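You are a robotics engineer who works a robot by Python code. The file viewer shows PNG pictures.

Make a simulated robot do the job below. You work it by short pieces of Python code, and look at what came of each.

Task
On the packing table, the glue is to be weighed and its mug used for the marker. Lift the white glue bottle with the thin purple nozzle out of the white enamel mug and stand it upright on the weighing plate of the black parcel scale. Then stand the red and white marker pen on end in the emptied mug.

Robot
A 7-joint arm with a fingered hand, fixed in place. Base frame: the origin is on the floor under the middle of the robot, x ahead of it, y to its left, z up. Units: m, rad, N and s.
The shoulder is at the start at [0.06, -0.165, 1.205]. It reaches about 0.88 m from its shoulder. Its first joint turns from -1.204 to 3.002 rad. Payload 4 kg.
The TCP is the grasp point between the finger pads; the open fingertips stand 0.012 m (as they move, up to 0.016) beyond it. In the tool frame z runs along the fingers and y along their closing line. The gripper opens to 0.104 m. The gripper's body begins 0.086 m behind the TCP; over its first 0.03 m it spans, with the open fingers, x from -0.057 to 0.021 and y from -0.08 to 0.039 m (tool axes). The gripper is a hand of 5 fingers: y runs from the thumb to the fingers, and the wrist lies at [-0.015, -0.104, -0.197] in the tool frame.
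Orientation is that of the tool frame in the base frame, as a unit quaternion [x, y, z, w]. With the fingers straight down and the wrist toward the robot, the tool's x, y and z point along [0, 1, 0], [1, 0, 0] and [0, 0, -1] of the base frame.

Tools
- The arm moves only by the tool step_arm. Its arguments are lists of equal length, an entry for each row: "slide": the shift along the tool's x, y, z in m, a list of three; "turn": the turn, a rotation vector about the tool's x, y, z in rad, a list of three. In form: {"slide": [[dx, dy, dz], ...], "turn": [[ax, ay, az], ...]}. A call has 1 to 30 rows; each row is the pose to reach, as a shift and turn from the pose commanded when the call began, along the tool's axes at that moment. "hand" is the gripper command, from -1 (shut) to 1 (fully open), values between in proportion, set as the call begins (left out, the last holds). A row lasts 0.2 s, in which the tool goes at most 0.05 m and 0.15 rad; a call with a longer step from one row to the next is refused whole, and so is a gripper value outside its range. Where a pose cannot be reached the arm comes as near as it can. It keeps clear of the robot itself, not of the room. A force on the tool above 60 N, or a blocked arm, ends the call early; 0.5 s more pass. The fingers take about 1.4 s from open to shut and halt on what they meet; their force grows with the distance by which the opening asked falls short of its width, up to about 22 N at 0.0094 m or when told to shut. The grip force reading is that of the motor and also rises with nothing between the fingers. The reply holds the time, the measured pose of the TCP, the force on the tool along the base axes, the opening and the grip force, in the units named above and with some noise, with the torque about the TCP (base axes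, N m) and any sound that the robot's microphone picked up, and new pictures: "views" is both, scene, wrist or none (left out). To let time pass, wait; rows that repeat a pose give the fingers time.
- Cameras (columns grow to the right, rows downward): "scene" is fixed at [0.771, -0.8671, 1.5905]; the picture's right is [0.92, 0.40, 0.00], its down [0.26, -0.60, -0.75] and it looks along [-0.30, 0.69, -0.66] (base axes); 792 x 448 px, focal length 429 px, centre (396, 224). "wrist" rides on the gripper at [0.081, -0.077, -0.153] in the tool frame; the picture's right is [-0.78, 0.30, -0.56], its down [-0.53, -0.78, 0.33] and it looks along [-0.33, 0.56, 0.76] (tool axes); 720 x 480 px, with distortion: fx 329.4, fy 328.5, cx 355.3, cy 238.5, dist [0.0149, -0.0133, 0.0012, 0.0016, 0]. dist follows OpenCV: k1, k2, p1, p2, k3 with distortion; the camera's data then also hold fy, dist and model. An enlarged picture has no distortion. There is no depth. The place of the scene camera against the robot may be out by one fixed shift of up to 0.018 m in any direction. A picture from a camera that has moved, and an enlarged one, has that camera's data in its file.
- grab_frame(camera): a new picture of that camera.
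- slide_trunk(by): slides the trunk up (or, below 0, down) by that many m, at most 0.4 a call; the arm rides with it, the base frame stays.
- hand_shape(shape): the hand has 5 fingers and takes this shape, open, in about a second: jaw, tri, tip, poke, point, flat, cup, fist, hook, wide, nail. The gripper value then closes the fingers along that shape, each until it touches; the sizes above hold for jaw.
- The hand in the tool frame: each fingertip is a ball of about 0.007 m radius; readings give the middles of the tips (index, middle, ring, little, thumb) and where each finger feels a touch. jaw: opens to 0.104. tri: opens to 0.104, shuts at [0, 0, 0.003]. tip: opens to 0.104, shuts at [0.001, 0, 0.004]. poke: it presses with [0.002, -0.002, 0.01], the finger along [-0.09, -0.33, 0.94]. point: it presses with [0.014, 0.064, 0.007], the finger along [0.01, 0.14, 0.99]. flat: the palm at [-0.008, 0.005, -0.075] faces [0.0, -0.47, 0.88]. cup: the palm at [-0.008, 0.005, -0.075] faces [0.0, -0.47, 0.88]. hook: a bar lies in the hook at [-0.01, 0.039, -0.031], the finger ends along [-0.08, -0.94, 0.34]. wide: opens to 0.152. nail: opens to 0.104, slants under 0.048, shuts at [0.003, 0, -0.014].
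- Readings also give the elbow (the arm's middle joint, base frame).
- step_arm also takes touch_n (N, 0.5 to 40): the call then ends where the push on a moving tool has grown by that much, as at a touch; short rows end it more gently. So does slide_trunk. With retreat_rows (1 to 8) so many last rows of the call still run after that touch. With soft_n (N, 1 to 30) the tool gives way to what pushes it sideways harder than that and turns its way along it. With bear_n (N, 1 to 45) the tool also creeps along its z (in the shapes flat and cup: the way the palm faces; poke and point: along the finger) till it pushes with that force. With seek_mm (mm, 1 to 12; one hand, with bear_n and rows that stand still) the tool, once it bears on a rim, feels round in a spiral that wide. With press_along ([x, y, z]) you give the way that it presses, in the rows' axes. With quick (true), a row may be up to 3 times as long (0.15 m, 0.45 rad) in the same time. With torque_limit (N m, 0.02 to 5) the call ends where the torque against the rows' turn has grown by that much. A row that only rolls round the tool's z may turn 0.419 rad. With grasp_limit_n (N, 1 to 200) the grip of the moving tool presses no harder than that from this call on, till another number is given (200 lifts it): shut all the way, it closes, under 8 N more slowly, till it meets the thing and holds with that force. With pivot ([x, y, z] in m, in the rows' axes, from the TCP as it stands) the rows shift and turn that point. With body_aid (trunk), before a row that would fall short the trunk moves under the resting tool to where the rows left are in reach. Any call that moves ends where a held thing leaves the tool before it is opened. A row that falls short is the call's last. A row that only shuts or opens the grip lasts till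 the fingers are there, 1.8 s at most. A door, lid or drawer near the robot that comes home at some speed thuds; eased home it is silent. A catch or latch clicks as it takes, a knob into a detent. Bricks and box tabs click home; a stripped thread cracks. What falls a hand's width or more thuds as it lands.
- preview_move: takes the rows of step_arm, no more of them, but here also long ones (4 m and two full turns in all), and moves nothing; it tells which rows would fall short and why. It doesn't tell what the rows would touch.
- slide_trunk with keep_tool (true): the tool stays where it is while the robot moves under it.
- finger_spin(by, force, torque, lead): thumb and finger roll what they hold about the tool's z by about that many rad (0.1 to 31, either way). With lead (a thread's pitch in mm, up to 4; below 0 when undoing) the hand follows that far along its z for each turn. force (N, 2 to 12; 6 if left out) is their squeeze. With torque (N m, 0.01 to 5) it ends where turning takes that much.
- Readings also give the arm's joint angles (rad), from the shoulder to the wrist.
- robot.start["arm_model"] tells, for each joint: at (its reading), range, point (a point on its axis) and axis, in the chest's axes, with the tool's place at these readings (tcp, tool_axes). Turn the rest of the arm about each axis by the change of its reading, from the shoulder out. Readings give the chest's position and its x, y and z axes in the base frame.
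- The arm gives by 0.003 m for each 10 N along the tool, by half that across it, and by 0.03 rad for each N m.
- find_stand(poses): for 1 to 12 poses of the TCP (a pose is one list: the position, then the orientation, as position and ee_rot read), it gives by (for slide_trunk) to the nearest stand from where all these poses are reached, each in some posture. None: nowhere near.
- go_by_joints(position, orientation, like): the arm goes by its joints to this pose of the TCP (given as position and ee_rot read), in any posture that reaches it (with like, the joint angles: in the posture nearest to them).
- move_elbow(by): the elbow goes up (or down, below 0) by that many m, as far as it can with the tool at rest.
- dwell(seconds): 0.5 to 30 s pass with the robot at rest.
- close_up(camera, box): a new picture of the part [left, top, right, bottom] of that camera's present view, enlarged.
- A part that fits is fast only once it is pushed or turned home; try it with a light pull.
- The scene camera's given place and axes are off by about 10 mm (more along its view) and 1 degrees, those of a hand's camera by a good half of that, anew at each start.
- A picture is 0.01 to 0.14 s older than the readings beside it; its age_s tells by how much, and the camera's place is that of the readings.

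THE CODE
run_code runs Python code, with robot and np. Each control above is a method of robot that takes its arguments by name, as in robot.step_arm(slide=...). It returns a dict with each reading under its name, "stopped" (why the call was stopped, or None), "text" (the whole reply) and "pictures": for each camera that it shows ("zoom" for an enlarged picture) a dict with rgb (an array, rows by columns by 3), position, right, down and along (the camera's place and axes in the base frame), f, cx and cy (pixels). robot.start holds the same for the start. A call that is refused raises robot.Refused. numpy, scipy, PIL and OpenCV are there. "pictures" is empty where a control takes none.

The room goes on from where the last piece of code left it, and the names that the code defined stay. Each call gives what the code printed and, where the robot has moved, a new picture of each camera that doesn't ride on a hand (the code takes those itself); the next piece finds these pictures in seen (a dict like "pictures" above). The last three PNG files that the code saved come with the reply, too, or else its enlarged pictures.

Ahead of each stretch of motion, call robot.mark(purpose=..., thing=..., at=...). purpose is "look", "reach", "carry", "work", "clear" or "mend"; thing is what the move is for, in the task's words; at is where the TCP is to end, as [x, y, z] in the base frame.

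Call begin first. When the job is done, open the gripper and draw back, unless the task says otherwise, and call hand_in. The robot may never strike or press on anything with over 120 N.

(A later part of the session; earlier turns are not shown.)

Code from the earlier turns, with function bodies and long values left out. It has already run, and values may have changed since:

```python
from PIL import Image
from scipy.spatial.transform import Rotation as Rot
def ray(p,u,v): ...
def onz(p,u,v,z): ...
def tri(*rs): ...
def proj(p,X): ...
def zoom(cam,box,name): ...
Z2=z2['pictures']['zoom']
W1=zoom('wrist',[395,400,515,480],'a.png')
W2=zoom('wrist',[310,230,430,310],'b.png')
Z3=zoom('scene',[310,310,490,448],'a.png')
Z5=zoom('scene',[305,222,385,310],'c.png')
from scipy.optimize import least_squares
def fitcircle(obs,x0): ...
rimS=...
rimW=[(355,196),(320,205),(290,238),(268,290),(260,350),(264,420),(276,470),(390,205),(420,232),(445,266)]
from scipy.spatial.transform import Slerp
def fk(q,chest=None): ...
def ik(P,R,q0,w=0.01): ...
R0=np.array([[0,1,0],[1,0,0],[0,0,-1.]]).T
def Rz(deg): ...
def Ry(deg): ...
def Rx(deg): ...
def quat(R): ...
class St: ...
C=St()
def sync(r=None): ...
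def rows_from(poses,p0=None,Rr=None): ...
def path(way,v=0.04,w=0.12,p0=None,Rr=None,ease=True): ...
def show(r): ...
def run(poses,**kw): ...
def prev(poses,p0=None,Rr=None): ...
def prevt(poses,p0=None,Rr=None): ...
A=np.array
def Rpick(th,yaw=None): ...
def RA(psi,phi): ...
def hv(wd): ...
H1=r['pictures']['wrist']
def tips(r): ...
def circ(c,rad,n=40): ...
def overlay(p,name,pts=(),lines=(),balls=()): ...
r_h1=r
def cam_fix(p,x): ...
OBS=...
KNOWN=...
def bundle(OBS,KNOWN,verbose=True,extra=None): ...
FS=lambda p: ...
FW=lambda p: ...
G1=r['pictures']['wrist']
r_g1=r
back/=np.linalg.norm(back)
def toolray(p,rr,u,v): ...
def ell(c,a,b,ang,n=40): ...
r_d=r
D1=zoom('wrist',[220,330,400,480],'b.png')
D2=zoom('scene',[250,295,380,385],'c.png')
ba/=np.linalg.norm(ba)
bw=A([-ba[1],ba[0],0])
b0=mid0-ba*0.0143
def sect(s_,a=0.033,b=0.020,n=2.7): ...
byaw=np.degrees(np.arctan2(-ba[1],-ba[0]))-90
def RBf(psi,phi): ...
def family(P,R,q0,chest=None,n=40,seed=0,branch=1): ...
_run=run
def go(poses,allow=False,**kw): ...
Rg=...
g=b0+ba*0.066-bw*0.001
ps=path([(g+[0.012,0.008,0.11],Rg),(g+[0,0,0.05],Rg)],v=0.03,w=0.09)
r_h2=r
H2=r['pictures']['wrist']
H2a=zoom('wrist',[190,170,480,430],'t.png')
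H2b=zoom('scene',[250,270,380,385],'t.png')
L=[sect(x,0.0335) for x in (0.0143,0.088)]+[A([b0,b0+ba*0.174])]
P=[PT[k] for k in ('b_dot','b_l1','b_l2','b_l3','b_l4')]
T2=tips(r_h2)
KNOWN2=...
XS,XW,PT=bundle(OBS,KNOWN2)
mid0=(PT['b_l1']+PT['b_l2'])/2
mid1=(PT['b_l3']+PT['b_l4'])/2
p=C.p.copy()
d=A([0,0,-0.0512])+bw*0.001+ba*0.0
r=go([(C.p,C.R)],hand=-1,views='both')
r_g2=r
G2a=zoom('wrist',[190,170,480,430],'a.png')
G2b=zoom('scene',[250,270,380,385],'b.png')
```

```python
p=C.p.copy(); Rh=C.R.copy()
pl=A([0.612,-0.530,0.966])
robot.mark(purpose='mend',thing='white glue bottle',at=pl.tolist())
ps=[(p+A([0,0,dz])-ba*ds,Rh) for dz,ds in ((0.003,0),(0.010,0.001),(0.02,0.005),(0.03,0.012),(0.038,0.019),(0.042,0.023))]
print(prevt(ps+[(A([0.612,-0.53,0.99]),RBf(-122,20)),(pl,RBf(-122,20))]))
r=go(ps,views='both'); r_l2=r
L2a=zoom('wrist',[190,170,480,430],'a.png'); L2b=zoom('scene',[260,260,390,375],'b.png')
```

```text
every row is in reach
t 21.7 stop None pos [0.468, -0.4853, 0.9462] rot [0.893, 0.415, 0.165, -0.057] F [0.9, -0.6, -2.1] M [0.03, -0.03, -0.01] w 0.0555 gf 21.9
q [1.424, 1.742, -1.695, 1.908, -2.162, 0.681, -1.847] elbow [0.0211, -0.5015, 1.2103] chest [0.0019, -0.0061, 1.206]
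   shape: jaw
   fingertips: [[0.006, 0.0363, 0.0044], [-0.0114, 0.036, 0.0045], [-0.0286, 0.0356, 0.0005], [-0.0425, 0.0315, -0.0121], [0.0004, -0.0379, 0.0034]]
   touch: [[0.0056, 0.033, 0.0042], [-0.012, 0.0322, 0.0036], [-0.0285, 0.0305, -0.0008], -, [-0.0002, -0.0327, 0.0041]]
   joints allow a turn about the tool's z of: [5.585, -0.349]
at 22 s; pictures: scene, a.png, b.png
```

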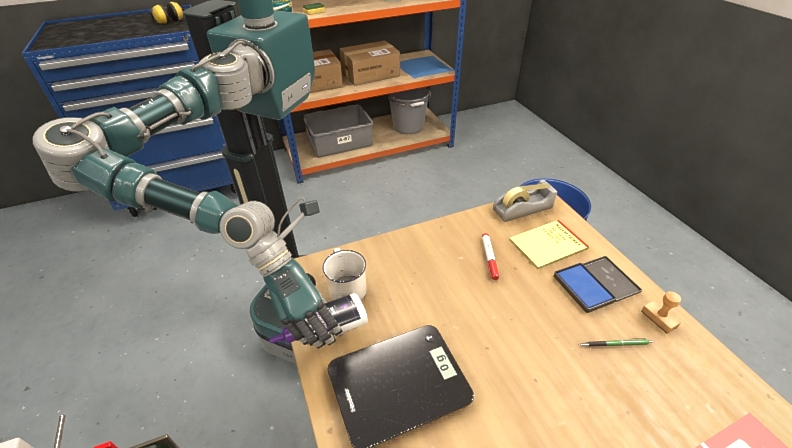

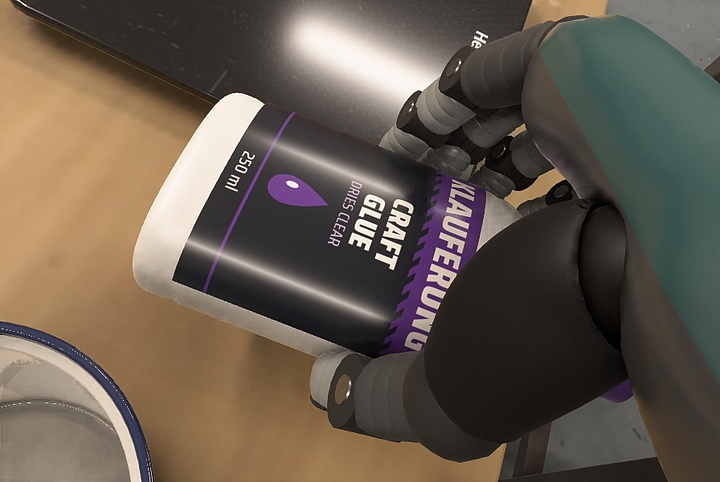

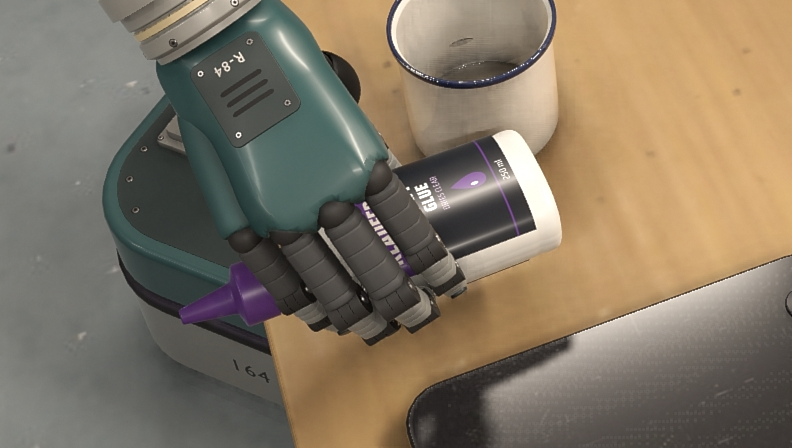

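```python
b0=b0+(mid0-ba*0.0143-b0)*A([1,1,0]); b0[2]=0.9018
BM=np.c_[bw,np.cross(ba,bw),ba]
BP={k:BM.T@(PT[k]-b0) for k in PT if k.startswith('b_')}; print(BP)
def bpose(obs,rr,R0_,t0):
    def f(x):
        R=Rot.from_rotvec(x[:3]).as_matrix()@R0_; out=[]
        for p,k,u,v in obs:
            X=R@BP[k]+t0+x[3:]; out.append((proj(p,X)[0]-[u,v])/p['f']*np.linalg.norm(X-p['position'])*1000)
        return np.concatenate(out)
    o=least_squares(f,np.zeros(6),x_scale=0.01); R=Rot.from_rotvec(o.x[:3]).as_matrix()@R0_; t=t0+o.x[3:]
    Rt=Rot.from_quat(rr['ee_rot']).as_matrix()
    print('res',np.abs(o.fun).max().round(2),'axis base',R[:,2],'bottom',t,'| in tool: axis',Rt.T@R[:,2],'width',Rt.T@R[:,0],'bottom',Rt.T@(t-A(rr['position'])))
    return Rt.T@R,Rt.T@(t-A(rr['position']))
def ob(p,l): return [(p,'b_'+k,u,v) for k,u,v in l]
Rt0=Rot.from_quat(r_g2['ee_rot']).as_matrix(); print('before closing: axis',Rt0.T@ba,'width',Rt0.T@bw)
o1=ob(FW(G2a),[('dot',294,181),('l1',268,97),('l2',172,275),('l5',297,107),('l6',204,288)])+ob(FS(G2b),[('dot',478,212),('l1',538,257),('l2',494,162),('l5',520,263),('l6',479,168),('noz',195,347)])
o2=ob(FW(L2a),[('dot',292,184),('l1',266,102),('l2',172,279),('l5',295,112),('l6',205,292)])+ob(FS(L2b),[('dot',474,182),('l1',537,229),('l2',491,136),('l5',519,236),('l6',475,142),('noz',184,315)])
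bpose(o1,r_g2,BM,b0); Rbt,tbt=bpose(o2,r_l2,BM,b0+A([0.015,0.017,0.042]))
bpose(o1[:5],r_g2,BM,b0); bpose(o2[:5],r_l2,BM,b0+A([0.015,0.017,0.042]));
```

```text
{'b_noz': array([-0.0002,  0.0001,  0.1741]), 'b_dot': array([0.0024, 0.0206, 0.0333]), 'b_l1': array([0.0309, 0.0087, 0.0146]), 'b_l2': array([-0.0309,  0.0116,  0.014 ]), 'b_l3': array([0.0307, 0.0087, 0.089 ]), 'b_l4': array([-0.0318,  0.0109,  0.0879]), 'b_l5': array([0.0307, 0.0087, 0.0233]), 'b_l6': array([-0.0313,  0.0115,  0.0229])}
before closing: axis [-0.9396 -0.0023 -0.3422] width [-0.0142  0.9994  0.0322]
res 1.29 axis base [-0.6596 -0.7515  0.0166] bottom [ 0.496  -0.4512  0.9015] | in tool: axis [-0.9336 -0.0128 -0.3581] width [-0.0002  0.9994 -0.0354] bottom [0.061  0.     0.0279]
res 1.21 axis base [-0.6596 -0.7505  0.041 ] bottom [ 0.5107 -0.4357  0.9412] | in tool: axis [-0.9246 -0.0127 -0.3808] width [ 0.0012  0.9993 -0.0361] bottom [0.0598 0.0001 0.0271]
res 0.57 axis base [-0.6521 -0.7581  0.0074] bottom [ 0.4966 -0.4509  0.9012] | in tool: axis [-0.937  -0.0032 -0.3492] width [ 0.0162  0.9985 -0.0528] bottom [0.0615 0.0002 0.0283]
res 0.6 axis base [-0.6478 -0.7612  0.031 ] bottom [ 0.5107 -0.4359  0.9404] | in tool: axis [-0.9286  0.0029 -0.371 ] width [ 0.0175  0.9992 -0.0359] bottom [0.0594 0.0002 0.0278]
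at 22 s; pictures: none, as the robot has not moved
```

```python
def upright(axis_t,psi):
    R=RBf(psi,20); v=R@axis_t; k=np.cross(v,[0,0,1]); 
    return Rot.from_rotvec(k/np.linalg.norm(k)*np.arctan2(np.linalg.norm(k),v[2])).as_matrix()@R
axt=A([-0.926,-0.008,-0.377]); axt/=np.linalg.norm(axt)
Rf=upright(axt,-123)
cs=A([onz(FS(Z3),u,v,0.899) for u,v in [(153,163),(508,38),(645,295),(245,462)]]); sc=cs.mean(0); place=sc+back*0.010; print(sc,place)
pf=place-Rf@tbt; print('TCP at touch',pf)
sl=Slerp([0,1],Rot.from_matrix([C.R,Rf])); Ri=lambda t:sl(t).as_matrix()
p=C.p.copy()
way=[(A([*(p+(pf-p)*0.15)[:2],0.970]),Ri(0.12)),(A([*(p+(pf-p)*0.6)[:2],0.990]),Ri(0.55)),(pf+[0,0,0.020],Rf)]
ps=path(way,v=0.022,w=0.095); print(len(ps),prevt(ps+[(pf,Rf)]))
corn=A([[sx*0.033,sy*0.02,0.0] for sx in(-1,1) for sy in(-1,1)])
print('lowest bottle z',[round(float(((R@(tbt[:,None]+Rbt@corn.T)).T+P)[:,2].min()),3) for P,R in ps])
print('cam',[np.round(P+R@A([0.085,-0.084,-0.163]),3).tolist() for P,R in ps[::3]])
```

```text
[ 0.6201 -0.5228  0.899 ] [ 0.6131 -0.5299  0.899 ]
TCP at touch [ 0.6148 -0.528   0.9646]
19 every row is in reach
lowest bottle z [0.922, 0.928, 0.931, 0.931, 0.93, 0.929, 0.928, 0.927, 0.925, 0.923, 0.922, 0.92, 0.919, 0.919, 0.918, 0.919, 0.919, 0.919, 0.919]
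cam [[0.423, -0.403, 1.13], [0.477, -0.378, 1.14], [0.527, -0.355, 1.124], [0.571, -0.337, 1.093], [0.606, -0.326, 1.051], [0.632, -0.325, 1.003], [0.644, -0.329, 0.968]]
at 22 s; pictures: scene
```

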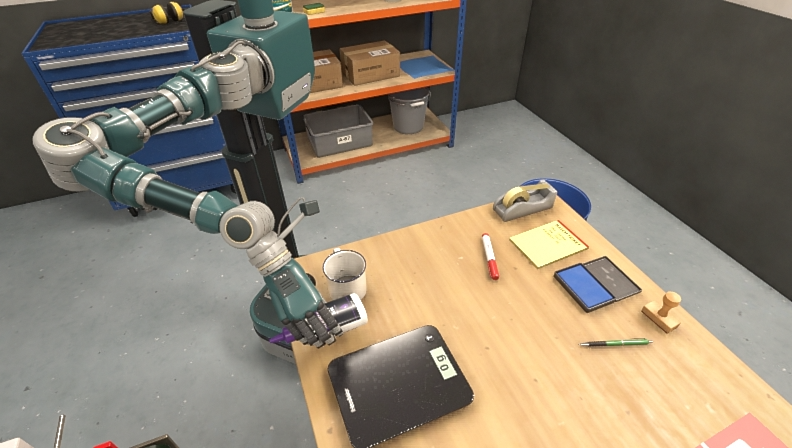

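```python
robot.mark(purpose='carry',thing='white glue bottle',at=pf.tolist())
r=go(ps,views='both'); r_c=r
C1=r['pictures']['wrist']
C1a=zoom('wrist',[190,170,480,430],'a.png'); C1b=zoom('scene',[320,290,480,430],'b.png')
print(np.degrees(Rot.from_matrix(Rot.from_quat(r['ee_rot']).as_matrix()@Rf.T).as_rotvec()))
```

```text
t 26.0 stop None pos [0.6161, -0.53, 0.9847] rot [0.728, 0.397, -0.492, 0.265] F [1.7, -0.5, -2.2] M [0.01, -0.04, 0.02] w 0.0536 gf 22.6
q [1.518, 0.716, -1.977, 0.997, -2.592, 1.581, -2.492] elbow [0.3301, -0.3765, 1.193] chest [0.0038, -0.0053, 1.2167]
   shape: jaw
   fingertips: [[0.0053, 0.0352, 0.0048], [-0.0114, 0.036, 0.0045], [-0.0277, 0.0359, 0.0007], [-0.0425, 0.0315, -0.0121], [0.0004, -0.0379, 0.0034]]
   touch: [[0.0054, 0.0312, 0.0039], [-0.0104, 0.0314, 0.0036], [-0.0272, 0.0313, 0.0], -, [-0.0011, -0.0324, 0.0027]]
   joints allow a turn about the tool's z of: [0.873, -0.524]
[-0.1889 -0.0955  0.0163]
at 26 s; pictures: scene, a.png, b.png
```

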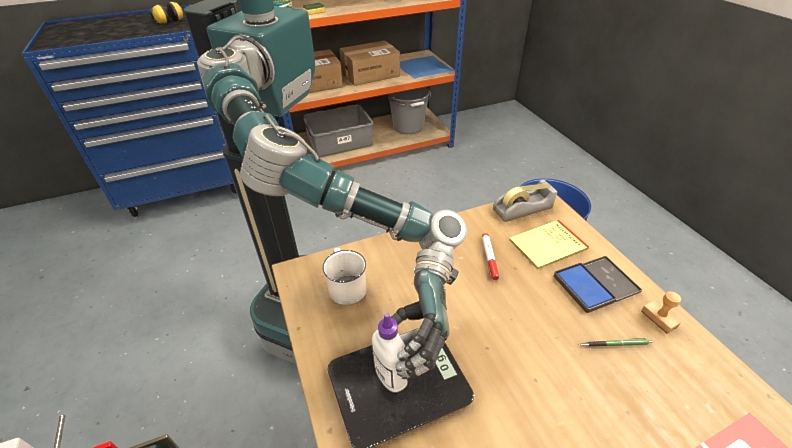

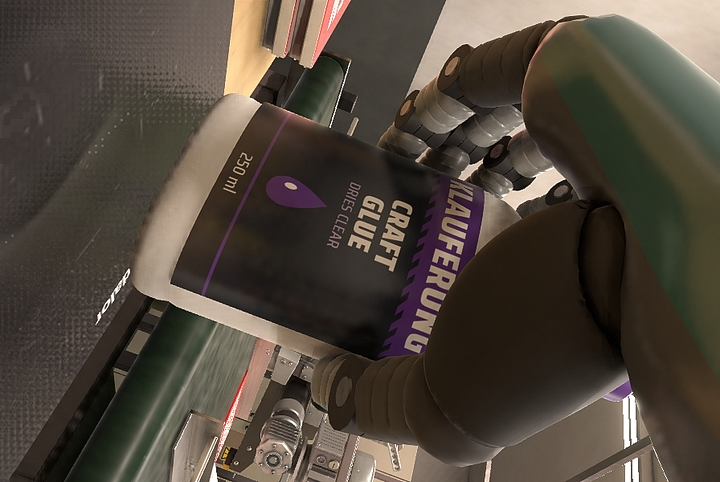

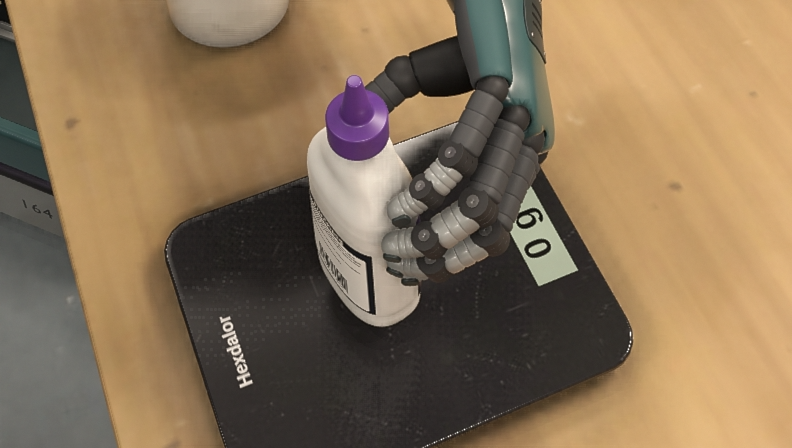

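```python
o3=ob(FW(C1a),[('dot',291,186),('l1',263,102),('l2',170,283),('l5',293,113),('l6',204,295)])+ob(FS(C1b),[('noz',354,81)])
Rt=Rot.from_quat(r_c['ee_rot']).as_matrix()
Rb3,tb3=bpose(o3,r_c,Rt@Rbt,A(r_c['position'])+Rt@tbt)
bpose(o3[:5],r_c,Rt@Rbt,A(r_c['position'])+Rt@tbt)
Rw=Rt@Rb3; tw=A(r_c['position'])+Rt@tb3
def sect2(R,t,s_,a=0.0335,b=0.020,n=2.7):
    tt=np.linspace(0,2*np.pi,60); u=a*np.sign(np.cos(tt))*np.abs(np.cos(tt))**(2/n); v=b*np.sign(np.sin(tt))*np.abs(np.sin(tt))**(2/n)
    return t+np.c_[u,v,0*u+s_]@R.T
L=[sect2(Rw,tw,x) for x in (0.005,0.088)]+[A([tw,tw+Rw[:,2]*0.174])]
overlay(FS(C1b),'b.png',[],L)
```

```text
res 1.16 axis base [-0.0213 -0.0457  0.9987] bottom [ 0.6137 -0.5256  0.9172] | in tool: axis [-0.9445  0.0022 -0.3286] width [0.0006 1.     0.0048] bottom [ 0.0635 -0.0041  0.0231]
res 0.71 axis base [ 0.0052 -0.0308  0.9995] bottom [ 0.6128 -0.5301  0.9168] | in tool: axis [-0.9351  0.0163 -0.3539] width [ 0.0287  0.9991 -0.0298] bottom [ 0.0623 -0.0024  0.0273]
at 26 s; pictures: b.png
```

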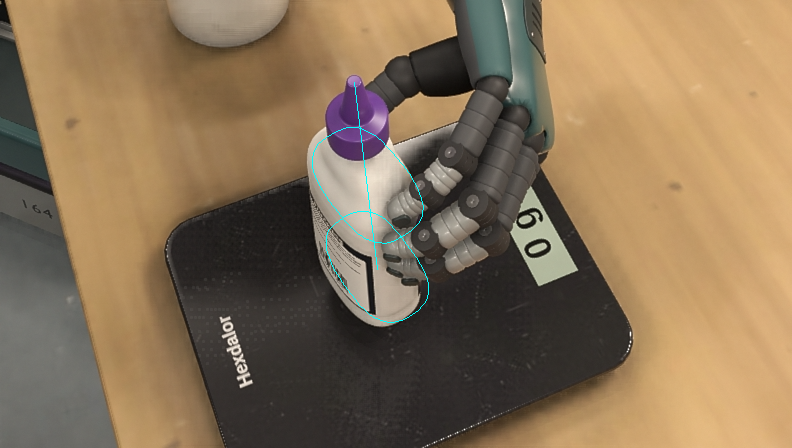

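```python
p=C.p.copy(); Rh=C.R.copy()
ps=[]
for i,dz in enumerate((0.004,0.008,0.012,0.0145,0.0165,0.0185,0.0205,0.0225,0.0245,0.0265)):
    f=min(1,(i+1)/3); ps.append((p-[0,0,dz],Rot.from_rotvec([-0.022*f,0,0]).as_matrix()@Rh))
r=go(ps,allow=True,touch_n=2.5,views='both'); r_t=r
a=zoom('wrist',[150,170,480,430],'a.png'); b=zoom('scene',[320,290,480,430],'b.png')
```

```text
t 28.4 stop stopped in row 10: the force on the tool changed by as much as was asked; the commanded pose now lies on the row's line, as far along as the tool got pos [0.6155, -0.5282, 0.9631] rot [0.726, 0.391, -0.495, 0.272] F [0.0, 0.3, -0.7] M [0.0, 0.03, 0.0] w 0.0537 gf 21.9
q [1.48, 0.677, -2.025, 0.948, -2.578, 1.552, -2.435] elbow [0.3331, -0.3608, 1.1882] chest [0.0043, -0.0044, 1.2217]
   shape: jaw
   fingertips: [[0.0053, 0.0352, 0.0048], [-0.0114, 0.036, 0.0045], [-0.0277, 0.0359, 0.0007], [-0.0425, 0.0315, -0.0121], [0.0004, -0.0379, 0.0034]]
   touch: [[0.0058, 0.0306, 0.0043], [-0.0104, 0.0305, 0.0031], [-0.027, 0.0315, -0.0008], -, [0.0, -0.0328, 0.0029]]
   joints allow a turn about the tool's z of: [0.698, -0.524]
   stopped in row 10: the force on the tool changed by as much as was asked; the commanded pose now lies on the row's line, as far along as the tool got
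at 28 s; pictures: scene, a.png, b.png
```

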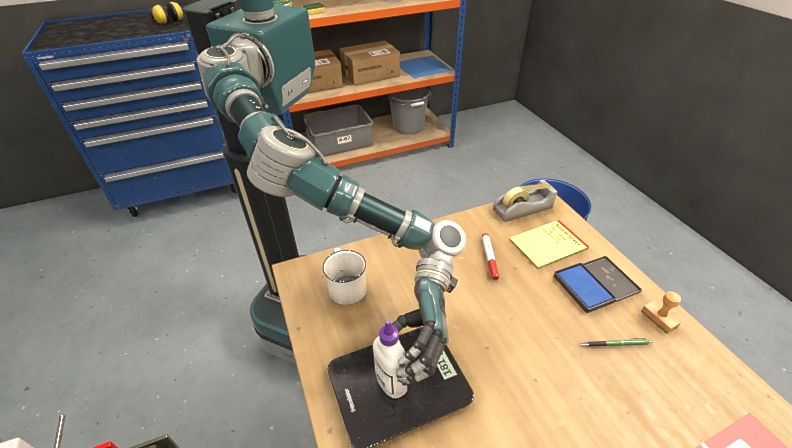

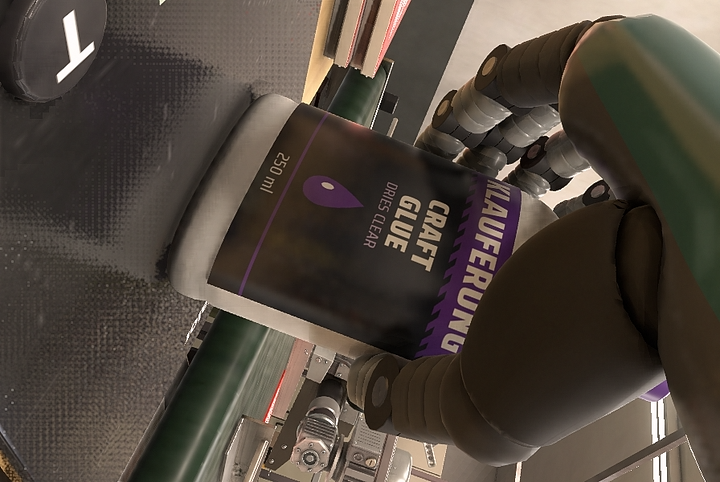

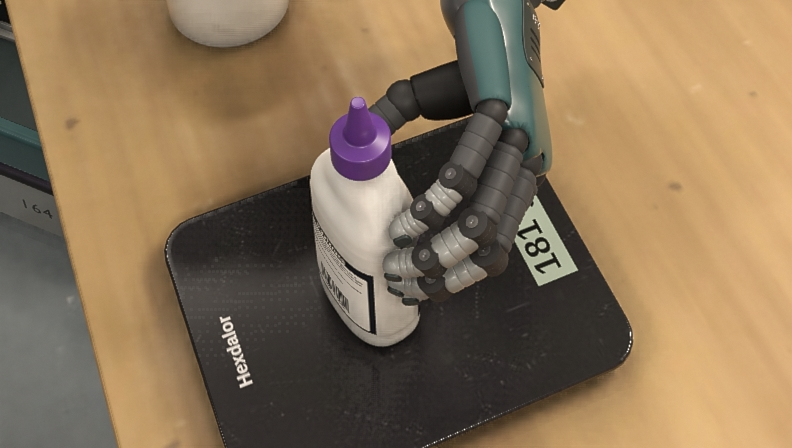

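```python
tail=tri(ray(FS(Z2),313,115),ray(FW(W2),222,286))[0]; capend=tri(ray(FS(Z2),372,352),ray(FW(W2),545,323))[0]
print(tail,capend)
ax=(capend-tail); ax[2]=0; ax/=np.linalg.norm(ax); myaw=np.degrees(np.arctan2(ax[0],-ax[1])); print(myaw)
mug=fitcircle([(FS(Z5),rimS),(FW(W1),rimW)],[0.43,-0.36,0.96,0.04])[0]; print('mug',mug)
p=C.p.copy(); Rh=C.R.copy()
out=[(p-Rh[:,2]*0.045+[0,0,0.01],Rh)]
M=lambda z:A([mug[0],mug[1],z])
gB=tail+ax*0.108; gA=tail+ax*0.016
for th in (10,20):
    Rp=Rpick(-th)
    base=out+[(gB+[0,0,0.09],Rp),(gB,Rp),(gB+[0,0,0.15],Rp)]
    print('B',th,'pick:',prevt(base))
    for psi in (-60,-85,-110,-130):
        print('  B',th,psi,prevt(base+[(M(1.10),RBf(psi,th)),(M(0.995),RBf(psi,th))])[:110])
for th in (0,15):
    Rp=Rpick(th)
    base=out+[(gA+[0,0,0.09],Rp),(gA,Rp),(gA+[0,0,0.15],Rp)]
    print('A',th,'pick:',prevt(base))
    for psi in (30,55,80):
        print('  A',th,psi,prevt(base+[(M(1.11),RA(psi,th)),(M(1.005),RA(psi,th))])[:110])
```

```text
[ 0.6684 -0.0982  0.889 ] [ 0.7228 -0.2233  0.8923]
23.505619135811873
mug [ 0.438  -0.3667  0.9601  0.0433]
B 10 pick: would fall short: row 2, 3, 4 (row 2: joint 7 at its end (1 is at the shoulder); short by 0.037 m and 0.209 rad; another posture of the arm reaches the last pose; with body_aid the robot looks for a place from which the rows are in reach)
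  B 10 -60 would fall short: row 2, 3, 4, 5, 6 (row 2: joint 7 at its end (1 is at the shoulder); short by 0.037 m and 0.
  B 10 -85 would fall short: row 2, 3, 4, 6 (row 2: joint 7 at its end (1 is at the shoulder); short by 0.037 m and 0.209
  B 10 -110 would fall short: row 2, 3, 4, 5, 6 (row 2: joint 7 at its end (1 is at the shoulder); short by 0.037 m and 0.
  B 10 -130 would fall short: row 2, 3, 4, 5, 6 (row 2: joint 7 at its end (1 is at the shoulder); short by 0.037 m and 0.
B 20 pick: would fall short: row 2, 3, 4 (row 2: joint 7 at its end (1 is at the shoulder); short by 0.06 m and 0.349 rad; another posture of the arm reaches the last pose; with body_aid the robot looks for a place from which the rows are in reach)
  B 20 -60 would fall short: row 2, 3, 4, 5, 6 (row 2: joint 7 at its end (1 is at the shoulder); short by 0.06 m and 0.3
  B 20 -85 would fall short: row 2, 3, 4, 5, 6 (row 2: joint 7 at its end (1 is at the shoulder); short by 0.06 m and 0.3
  B 20 -110 would fall short: row 2, 3, 4, 5 (row 2: joint 7 at its end (1 is at the shoulder); short by 0.06 m and 0.349 
  B 20 -130 would fall short: row 2, 3, 4, 5 (row 2: joint 7 at its end (1 is at the shoulder); short by 0.06 m and 0.349 
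A 0 pick: every row is in reach
  A 0 30 would fall short: row 6 (row 6: joint 2, 3, 5 at its end (1 is at the shoulder); short by 0.047 m and 0.0 rad;
  A 0 55 every row is in reach
  A 0 80 every row is in reach
A 15 pick: every row is in reach
  A 15 30 every row is in reach
  A 15 55 every row is in reach
  A 15 80 every row is in reach
at 28 s; pictures: scene
```

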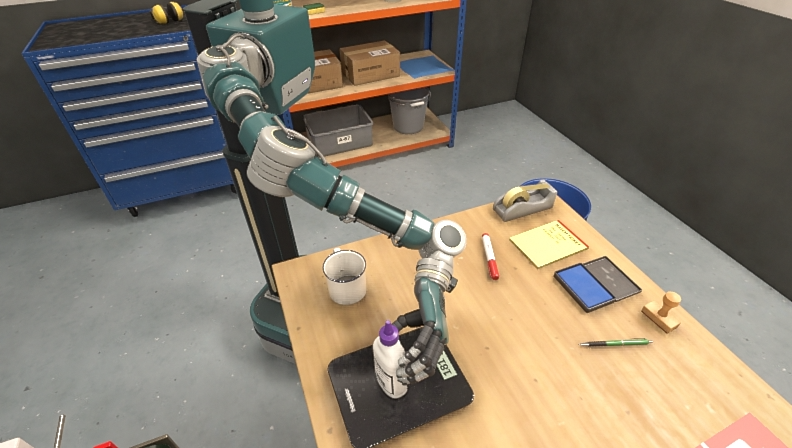

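```python
p=C.p.copy(); Rh=C.R.copy()
zb=Rh[:,2].copy(); zb[2]=0; zb/=np.linalg.norm(zb)
pout=p-zb*0.05+[0,0,0.035]
ps=path([(p-zb*0.025+[0,0,0.012],Rh),(pout,Rh)],v=0.018); print(len(ps),prevt(ps))
robot.mark(purpose='clear',thing='white glue bottle',at=pout.tolist())
r=go([(p,Rh)],hand=hv(0.098))
assert r['grip_width']>0.088
r=go(ps,views='both')
a=zoom('wrist',[150,170,480,430],'a.png'); b=zoom('scene',[320,290,480,430],'b.png')
```

```text
6 every row is in reach
t 30.0 stop None pos [0.6155, -0.5282, 0.9633] rot [0.726, 0.391, -0.495, 0.272] F [-0.2, -0.4, 0.1] M [0.02, 0.0, 0.0] w 0.0964 gf 0.0
q [1.48, 0.677, -2.025, 0.948, -2.58, 1.55, -2.435] elbow [0.3331, -0.3608, 1.1882] chest [0.0041, -0.0043, 1.2217]
   mean force: [-0.05, -0.2, -0.18]
   shape: jaw
   fingertips: [[0.0067, 0.0561, 0.0038], [-0.0114, 0.0556, 0.004], [-0.0283, 0.0557, 0.0012], [-0.0431, 0.0524, -0.0168], [0.0004, -0.0566, 0.0019]]
   joints allow a turn about the tool's z of: [0.698, -0.524]
t 32.2 stop None pos [0.6428, -0.4862, 0.9993] rot [0.725, 0.393, -0.495, 0.273] F [0.2, -1.3, -0.1] M [0.02, -0.01, 0.0] w 0.0965 gf 0.0
q [1.525, 0.581, -2.007, 0.89, -2.546, 1.607, -2.494] elbow [0.3522, -0.3358, 1.1991] chest [0.0043, -0.004, 1.2217]
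   shape: jaw
   fingertips: [[0.0067, 0.0561, 0.0038], [-0.0114, 0.0556, 0.004], [-0.0283, 0.0557, 0.0012], [-0.0431, 0.0524, -0.0168], [0.0004, -0.0566, 0.0019]]
   joints allow a turn about the tool's z of: [0.698, -0.524]
at 32 s; pictures: scene, a.png, b.png
```

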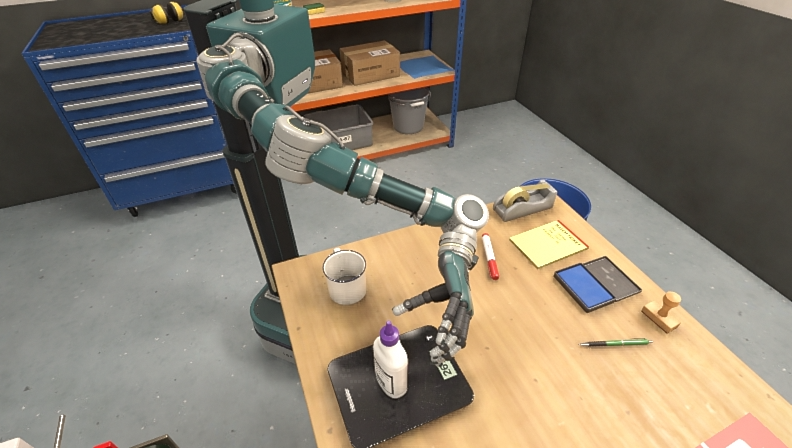

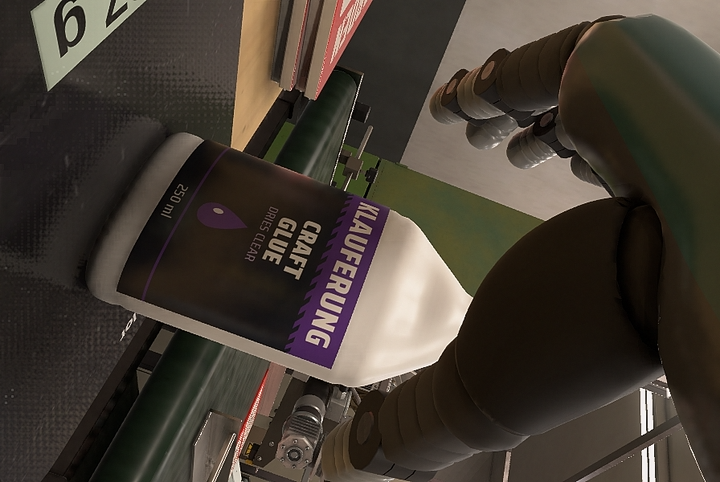

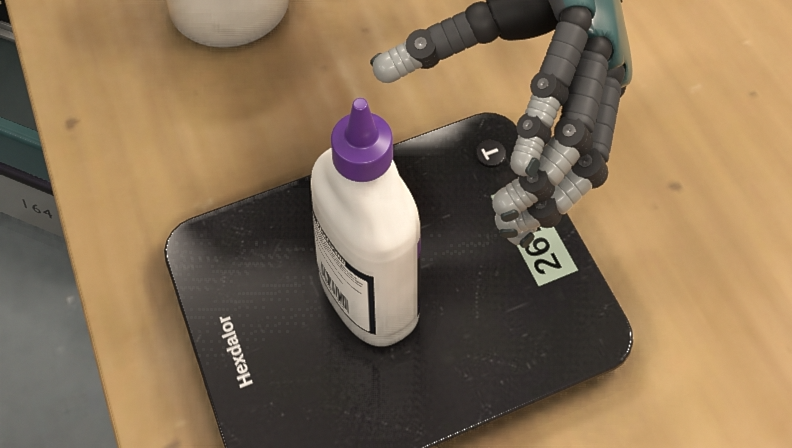

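```python
Rp=Rpick(10); gA=tail+ax*0.018; gA[2]=0.895
robot.mark(purpose='reach',thing='red and white marker pen',at=gA.tolist())
r=robot.hand_shape(shape='tri'); C.last=r; show(r)
p=C.p.copy(); sl=Slerp([0,1],Rot.from_matrix([C.R,Rp])); Ri=lambda t:sl(t).as_matrix()
hov=gA+[0,0,0.05]
way=[(A([0.657,-0.40,1.025]),Ri(0.15)),(A([0.672,-0.20,1.01]),Ri(0.8)),(hov,Rp)]
ps=path(way,v=0.04,w=0.13); print(len(ps),prevt(ps+[(gA,Rp)]))
HP=A([[x,y,z] for x in(-0.058,0.024) for y in(-0.068,0.074) for z in(-0.129,0.011)]+[[0.085,-0.084,-0.163],[-0.015,-0.104,-0.197]])
def clear(ps):
    for P,R in ps:
        X=P+HP@R.T
        print(np.round(P,3),'minz %.3f'%X[:,2].min(),'bottle %.3f'%np.hypot(X[:,0]-0.613,X[:,1]+0.53).min(),'mug %.3f'%np.hypot(X[:,0]-mug[0],X[:,1]-mug[1]).min())
clear(ps[::2])
```

```text
t 33.1 stop None pos [0.643, -0.4862, 0.9995] rot [0.727, 0.391, -0.495, 0.274] F [-0.6, 0.1, -0.5] M [-0.04, 0.01, 0.0] w 0.0946 gf 0.1
q [1.525, 0.581, -2.007, 0.89, -2.546, 1.607, -2.494] elbow [0.3522, -0.3358, 1.1991] chest [0.0044, -0.004, 1.2217]
   shape: tri
   fingertips: [[0.009, 0.0575, 0.004], [-0.0079, 0.059, 0.0042], [-0.0249, -0.007, -0.0532], [-0.036, -0.0091, -0.0557], [0.0002, -0.0591, 0.0015]]
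14 every row is in reach
[ 0.645 -0.472  1.004] minz 0.977 bottle 0.079 mug 0.164
[ 0.656 -0.405  1.025] minz 0.994 bottle 0.112 mug 0.150
[ 0.662 -0.343  1.024] minz 0.991 bottle 0.161 mug 0.151
[ 0.667 -0.289  1.021] minz 0.988 bottle 0.195 mug 0.164
[ 0.67  -0.235  1.015] minz 0.986 bottle 0.232 mug 0.186
[ 0.673 -0.173  0.998] minz 0.976 bottle 0.282 mug 0.221
[ 0.675 -0.123  0.953] minz 0.937 bottle 0.327 mug 0.256
at 33 s; pictures: scene
```

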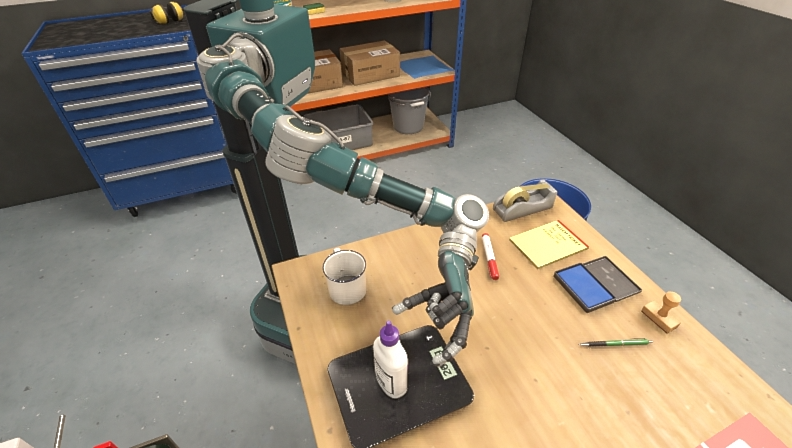

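```python
r=go(ps,hand=hv(0.042),views='both'); r_h3=r; H3=r['pictures']['wrist']
H3a=zoom('wrist',[200,200,440,400],'t.png'); H3b=zoom('scene',[430,170,560,295],'t.png')
L=[A([tail,capend])]
overlay(FW(H3a),'a.png',[tail,capend,PT['text'],PT['knot'],PT['pad1']],L,tips(r)); overlay(FS(H3b),'b.png',[tail,capend,PT['text']],L,tips(r))
Image.fromarray(H3['rgb']).save('c.png')
print(np.degrees(Rot.from_matrix(Rot.from_quat(r['ee_rot']).as_matrix()@Rp.T).as_rotvec()),A(r['position'])-hov)
```

```text
t 38.7 stop None pos [0.6748, -0.1176, 0.9473] rot [0.546, 0.833, -0.048, 0.073] F [-0.5, 0.4, 0.4] M [-0.02, -0.03, 0.03] w 0.0411 gf 0.1
q [1.508, 0.661, -1.676, 1.489, -2.098, 0.925, -2.583] elbow [0.3393, -0.3592, 1.1925] chest [0.0036, -0.0037, 1.2147]
   shape: tri
   fingertips: [[0.0078, 0.0283, 0.0037], [-0.0092, 0.0283, 0.004], [-0.0254, -0.0073, -0.0545], [-0.0367, -0.008, -0.0619], [0.0, -0.029, 0.0031]]
   joints allow a turn about the tool's z of: [2.269, -0.175]
[-0.0297  0.0028  0.0065] [-0.0008 -0.0029  0.0023]
at 39 s; pictures: scene, a.png, b.png, c.png
```

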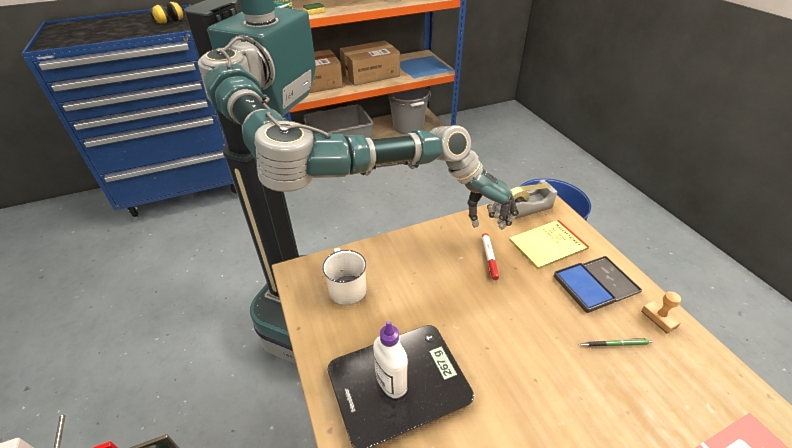

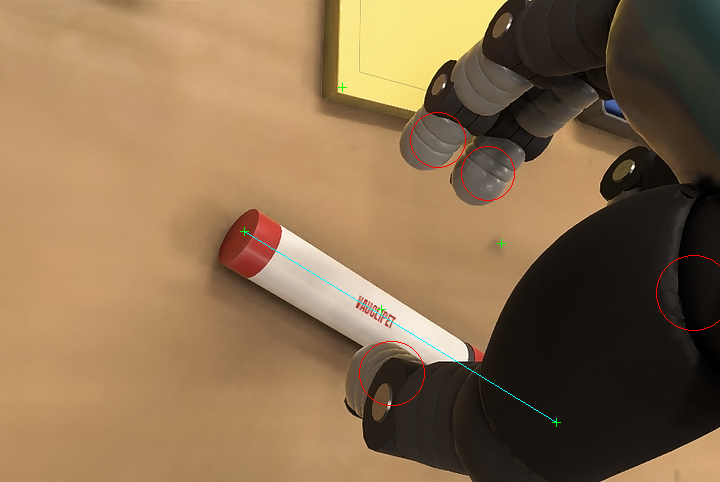

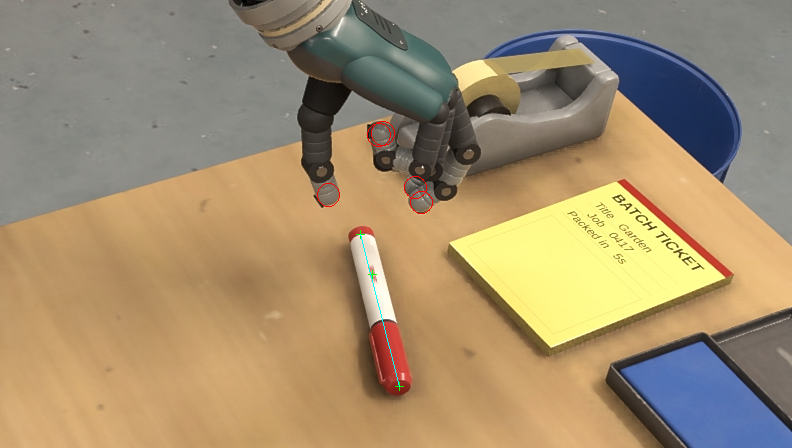

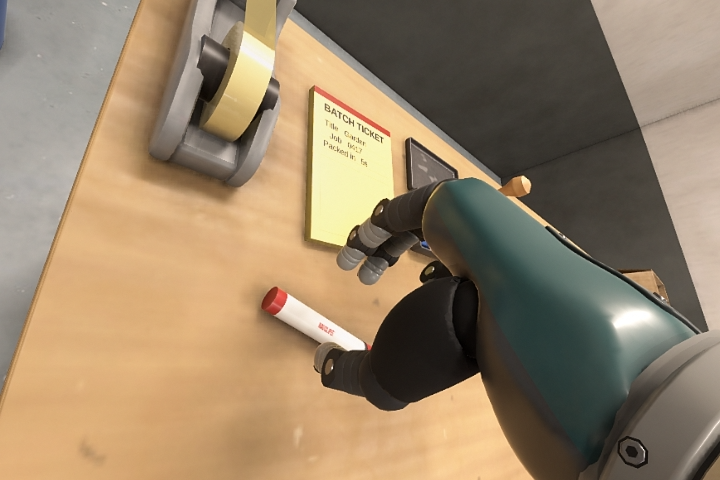

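```python
for P_,rr in ((H1,r_h1),(G1,r_g1),(H2,r_h2),(C1,r_c),(H3,r_h3)):
    Rt=Rot.from_quat(rr['ee_rot']).as_matrix(); print(Rt.T@(P_['position']-A(rr['position'])),Rt.T@P_['along'])
OBS['text']+=[('w',H3a,376,312)]; OBS['knot']+=[('w',H3a,495,246)]; OBS['pad1']+=[('w',H3a,338,93)]
OBS['tail']=[('w',W2,222,286),('w',H3a,239,236)]
T3=tips(r_h3)
KNOWN3=KNOWN2+[('w',H3a,428,143,T3[0],0.0015),('w',H3a,481,177,T3[1],0.0015),('s',H3b,327,195,T3[4],0.0015),('s',H3b,421,201,T3[1],0.0015)]
XS,XW,PT=bundle(OBS,KNOWN3,False); print(XS,XW)
for k in('tail','text','knot','pad1'): print(k,PT[k])
# marker edges in the wrist picture
for u,v in ((283,226),(466,341),(257,276),(352,333)): print(onz(FW(H3a),u,v,0.890))
for u,v in ((296,124),(333,120),(328,258),(369,251)): print('s',onz(FS(Z2),u,v,0.890))
o,d1=ray(H3a,283,226);o,d2=ray(H3a,256,276); print('dia',np.linalg.norm(d1-d2)*np.linalg.norm(PT['tail']-o))
print('tips',T3[[0,1,4]])
for (u,v),X in zip(((428,143),(481,177)),T3[:2]):
    o,d=ray(FW(H3a),u,v); print('seen minus read',o+d*((X-o)@d)-X)
```

```text
[ 0.0813 -0.076  -0.1528] [-0.3351  0.5524  0.7632]
[ 0.0798 -0.0748 -0.1512] [-0.3342  0.5527  0.7635]
[ 0.0794 -0.0759 -0.1519] [-0.3332  0.5567  0.7609]
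[ 0.0824 -0.077  -0.1521] [-0.3354  0.5552  0.7611]
[ 0.0815 -0.0772 -0.1518] [-0.3323  0.5554  0.7624]
[ 0.0047 -0.004  -0.0054 -0.0087 -0.0047  0.0232] [ 0.0029 -0.004   0.001  -0.0048  0.01    0.0094]
tail [ 0.6675 -0.0987  0.8885]
text [ 0.6852 -0.1412  0.8963]
knot [ 0.7554 -0.169   0.8793]
pad1 [ 0.7238 -0.0844  0.8879]
[ 0.6794 -0.1045  0.89  ]
[ 0.7117 -0.1758  0.89  ]
[ 0.6644 -0.1101  0.89  ]
[ 0.6785 -0.1427  0.89  ]
s [ 0.6629 -0.1088  0.89  ]
s [ 0.6769 -0.1006  0.89  ]
s [ 0.6944 -0.1804  0.89  ]
s [ 0.7086 -0.1705  0.89  ]
dia 0.014942715856629775
tips [[ 0.6979 -0.0999  0.9423]
 [ 0.7046 -0.1153  0.945 ]
 [ 0.6484 -0.1297  0.9443]]
seen minus read [-0.0012  0.0006 -0.0013]
seen minus read [-0.0009  0.0001 -0.001 ]
at 39 s; pictures: none, as the robot has not moved
```

```python
p=C.p.copy(); Rh=C.R.copy(); dxy=A([0.0013,0.002,0])
r=go([(p+dxy*f-[0,0,dz],Rh) for f,dz in ((0.4,0.012),(0.8,0.029),(1,0.042),(1,0.048))])
p=C.p.copy()
ps=[(p-[0,0,0.0015*i],Rh) for i in range(1,10)]
sl_,tu_=rows_from(ps)
r=go(ps,allow=True,touch_n=2.0,views='both'); r_t3=r
print(tips(r)[[0,1,4]])
a=zoom('wrist',[240,220,440,400],'a.png'); b=zoom('scene',[445,200,535,290],'b.png')
```

```text
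t 40.7 stop None pos [0.6766, -0.1161, 0.8994] rot [0.546, 0.833, -0.048, 0.073] F [-0.4, -0.2, -0.3] M [0.0, -0.03, 0.0] w 0.0411 gf 0.1
q [1.428, 0.634, -1.698, 1.435, -2.171, 0.85, -2.55] elbow [0.3442, -0.3489, 1.1721] chest [0.0036, -0.0037, 1.2147]
   shape: tri
   fingertips: [[0.0078, 0.0283, 0.0037], [-0.0092, 0.0283, 0.004], [-0.0254, -0.0073, -0.0545], [-0.0367, -0.008, -0.0619], [0.0, -0.029, 0.0031]]
   joints allow a turn about the tool's z of: [2.269, -0.175]
t 42.2 stop stopped in row 5: the force on the tool changed by as much as was asked; the commanded pose now lies on the row's line, as far along as the tool got pos [0.6761, -0.1148, 0.8951] rot [0.546, 0.833, -0.047, 0.073] F [0.9, 0.4, 1.0] M [0.02, -0.04, -0.02] w 0.0411 gf 0.0
q [1.421, 0.632, -1.7, 1.431, -2.178, 0.843, -2.545] elbow [0.3426, -0.3497, 1.169] chest [0.0035, -0.0037, 1.2147]
   shape: tri
   fingertips: [[0.0086, 0.0278, 0.004], [-0.0092, 0.0283, 0.004], [-0.0254, -0.0073, -0.0545], [-0.0367, -0.008, -0.0619], [0.0, -0.029, 0.0031]]
   touch: [[0.0138, 0.0288, 0.0131], -, -, -, -]
   joints allow a turn about the tool's z of: [2.269, -0.175]
   stopped in row 5: the force on the tool changed by as much as was asked; the commanded pose now lies on the row's line, as far along as the tool got
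[[ 0.6985 -0.0966  0.8897]
 [ 0.7059 -0.1124  0.8928]
 [ 0.6497 -0.1269  0.892 ]]
at 42 s; pictures: scene, a.png, b.png
```

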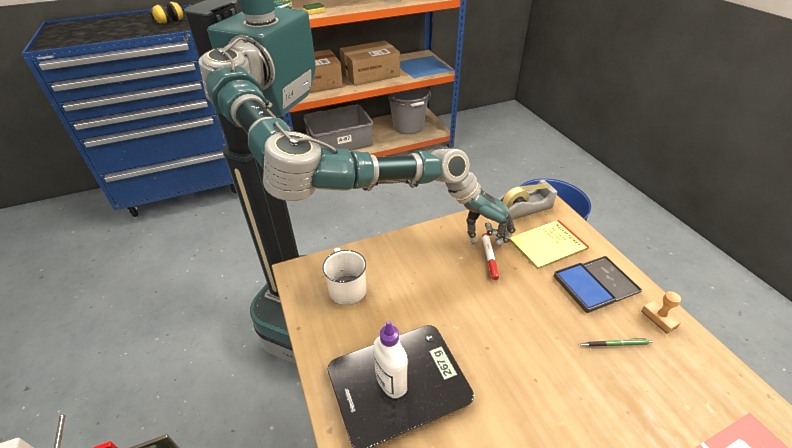

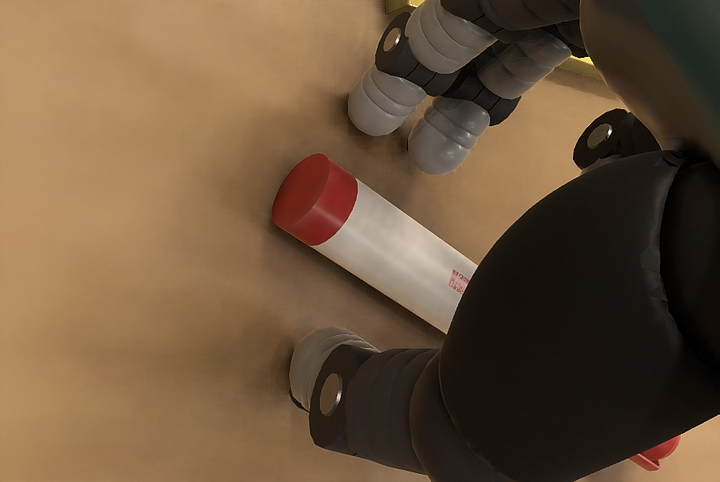

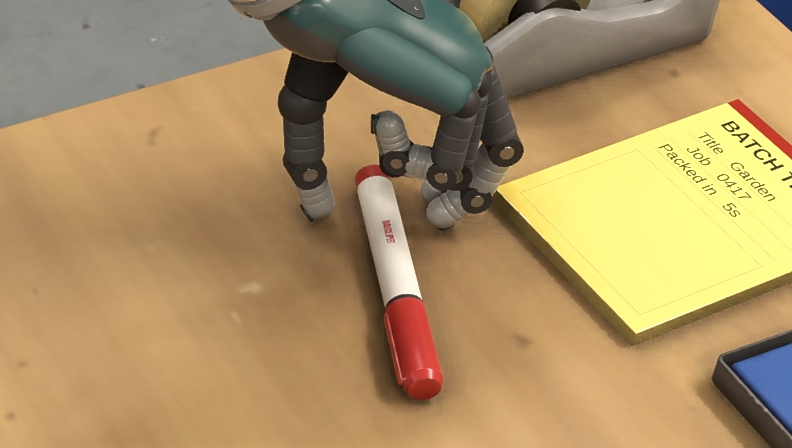

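```python
C.R=Rh.copy()
piv=A([0.0138,0.0,0.0131]); pw=C.p+C.R@piv
def tiltpose(deg,up=0):
    R=Rh@Ry(deg); return (pw-R@piv+[0,0,up],R)
ps=[tiltpose(3,0.0003),tiltpose(6.5,0.0005),tiltpose(8.5,0.0005)]
print(ps[-1][0]-C.p,ps[-1][1][:,2],prevt(ps))
assert 'every row' in prevt(ps)
r=go(ps); print(tips(r)[[0,1,4]])
assert abs(r['force'][2])<6
r=go([(C.p,C.R)],hand=-1,grasp_limit_n=10,views='both'); r_g3=r
print(tips(r)[[0,1,4]])
G3a=zoom('wrist',[240,220,480,420],'a.png'); G3b=zoom('scene',[445,200,535,290],'b.png')
```

```text
[ 0.0009 -0.002  -0.0013] [ 0.0104 -0.024  -0.9997] every row is in reach
t 44.0 stop None pos [0.6773, -0.1165, 0.8935] rot [0.547, 0.837, -0.009, 0.01] F [-0.1, -0.8, -1.1] M [0.05, -0.04, 0.01] w 0.0411 gf 0.1
q [1.396, 0.658, -1.658, 1.372, -1.979, 0.764, -2.674] elbow [0.3363, -0.3568, 1.1649] chest [0.0036, -0.0038, 1.2147]
   shape: tri
   fingertips: [[0.0086, 0.0278, 0.004], [-0.0092, 0.0283, 0.004], [-0.0254, -0.0073, -0.0545], [-0.0367, -0.008, -0.0619], [0.0, -0.029, 0.0031]]
   joints allow a turn about the tool's z of: [2.269, -0.175]
[[ 0.6993 -0.0976  0.8892]
 [ 0.7069 -0.1137  0.8896]
 [ 0.6508 -0.1282  0.8905]]
t 45.9 stop None pos [0.6773, -0.1165, 0.8934] rot [0.547, 0.837, -0.009, 0.01] F [-0.5, 0.4, -0.1] M [0.0, 0.03, -0.01] w 0.0096 gf 9.8
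q [1.396, 0.658, -1.658, 1.372, -1.979, 0.764, -2.674] elbow [0.3363, -0.3568, 1.1649] chest [0.0036, -0.0038, 1.2147]
   mean force: [-0.06, 0.14, 0.05]
   shape: tri
   fingertips: [[0.009, 0.0106, 0.0035], [-0.0092, 0.0115, 0.0037], [-0.025, -0.0067, -0.0591], [-0.0362, -0.0081, -0.0663], [-0.0002, -0.0169, 0.0026]]
   touch: [[0.009, 0.0051, 0.004], [-0.0084, 0.006, 0.0045], -, -, [-0.0003, -0.0111, 0.0029]]
   joints allow a turn about the tool's z of: [2.269, -0.175]
[[ 0.6834 -0.1041  0.8896]
 [ 0.6916 -0.1204  0.8899]
 [ 0.6619 -0.1235  0.8909]]
at 46 s; pictures: scene, a.png, b.png
```

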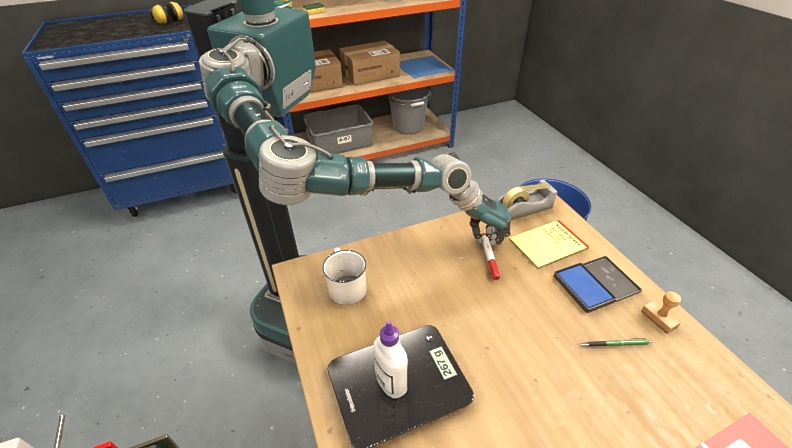

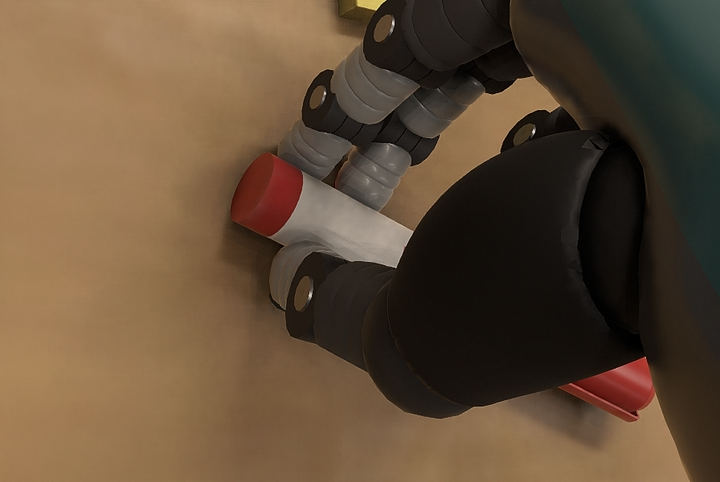

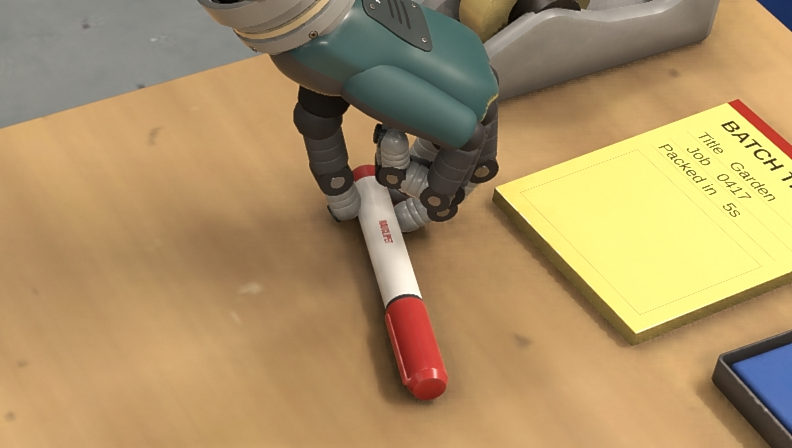

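```python
robot.mark(purpose='carry',thing='red and white marker pen',at=[mug[0]+0.015,mug[1]+0.03,1.003])
p=C.p.copy(); Rh=C.R.copy()
ps=[(p+[0,0,dz],Rh) for dz in (0.004,0.012,0.024,0.036,0.044)]
print(prevt(ps))
r=go(ps,views='both'); r_l3=r
L3a=zoom('wrist',[240,220,480,420],'a.png'); L3b=zoom('scene',[445,185,535,275],'b.png')
```

```text
every row is in reach
t 47.3 stop None pos [0.6771, -0.1157, 0.9376] rot [0.548, 0.836, -0.008, 0.01] F [-0.6, -0.9, -0.2] M [-0.01, -0.02, 0.04] w 0.0096 gf 10.1
q [1.463, 0.677, -1.632, 1.412, -1.929, 0.84, -2.69] elbow [0.3373, -0.3624, 1.1831] chest [0.0036, -0.0038, 1.2147]
   shape: tri
   fingertips: [[0.009, 0.0106, 0.0035], [-0.0084, 0.0114, 0.0037], [-0.0252, -0.0045, -0.0653], [-0.0371, -0.0052, -0.0715], [-0.0002, -0.0169, 0.0026]]
   touch: [[0.0078, 0.0042, 0.0038], [-0.0084, 0.0062, 0.0037], -, -, [0.0003, -0.0101, 0.0029]]
   joints allow a turn about the tool's z of: [2.269, -0.175]
at 47 s; pictures: scene, a.png, b.png
```

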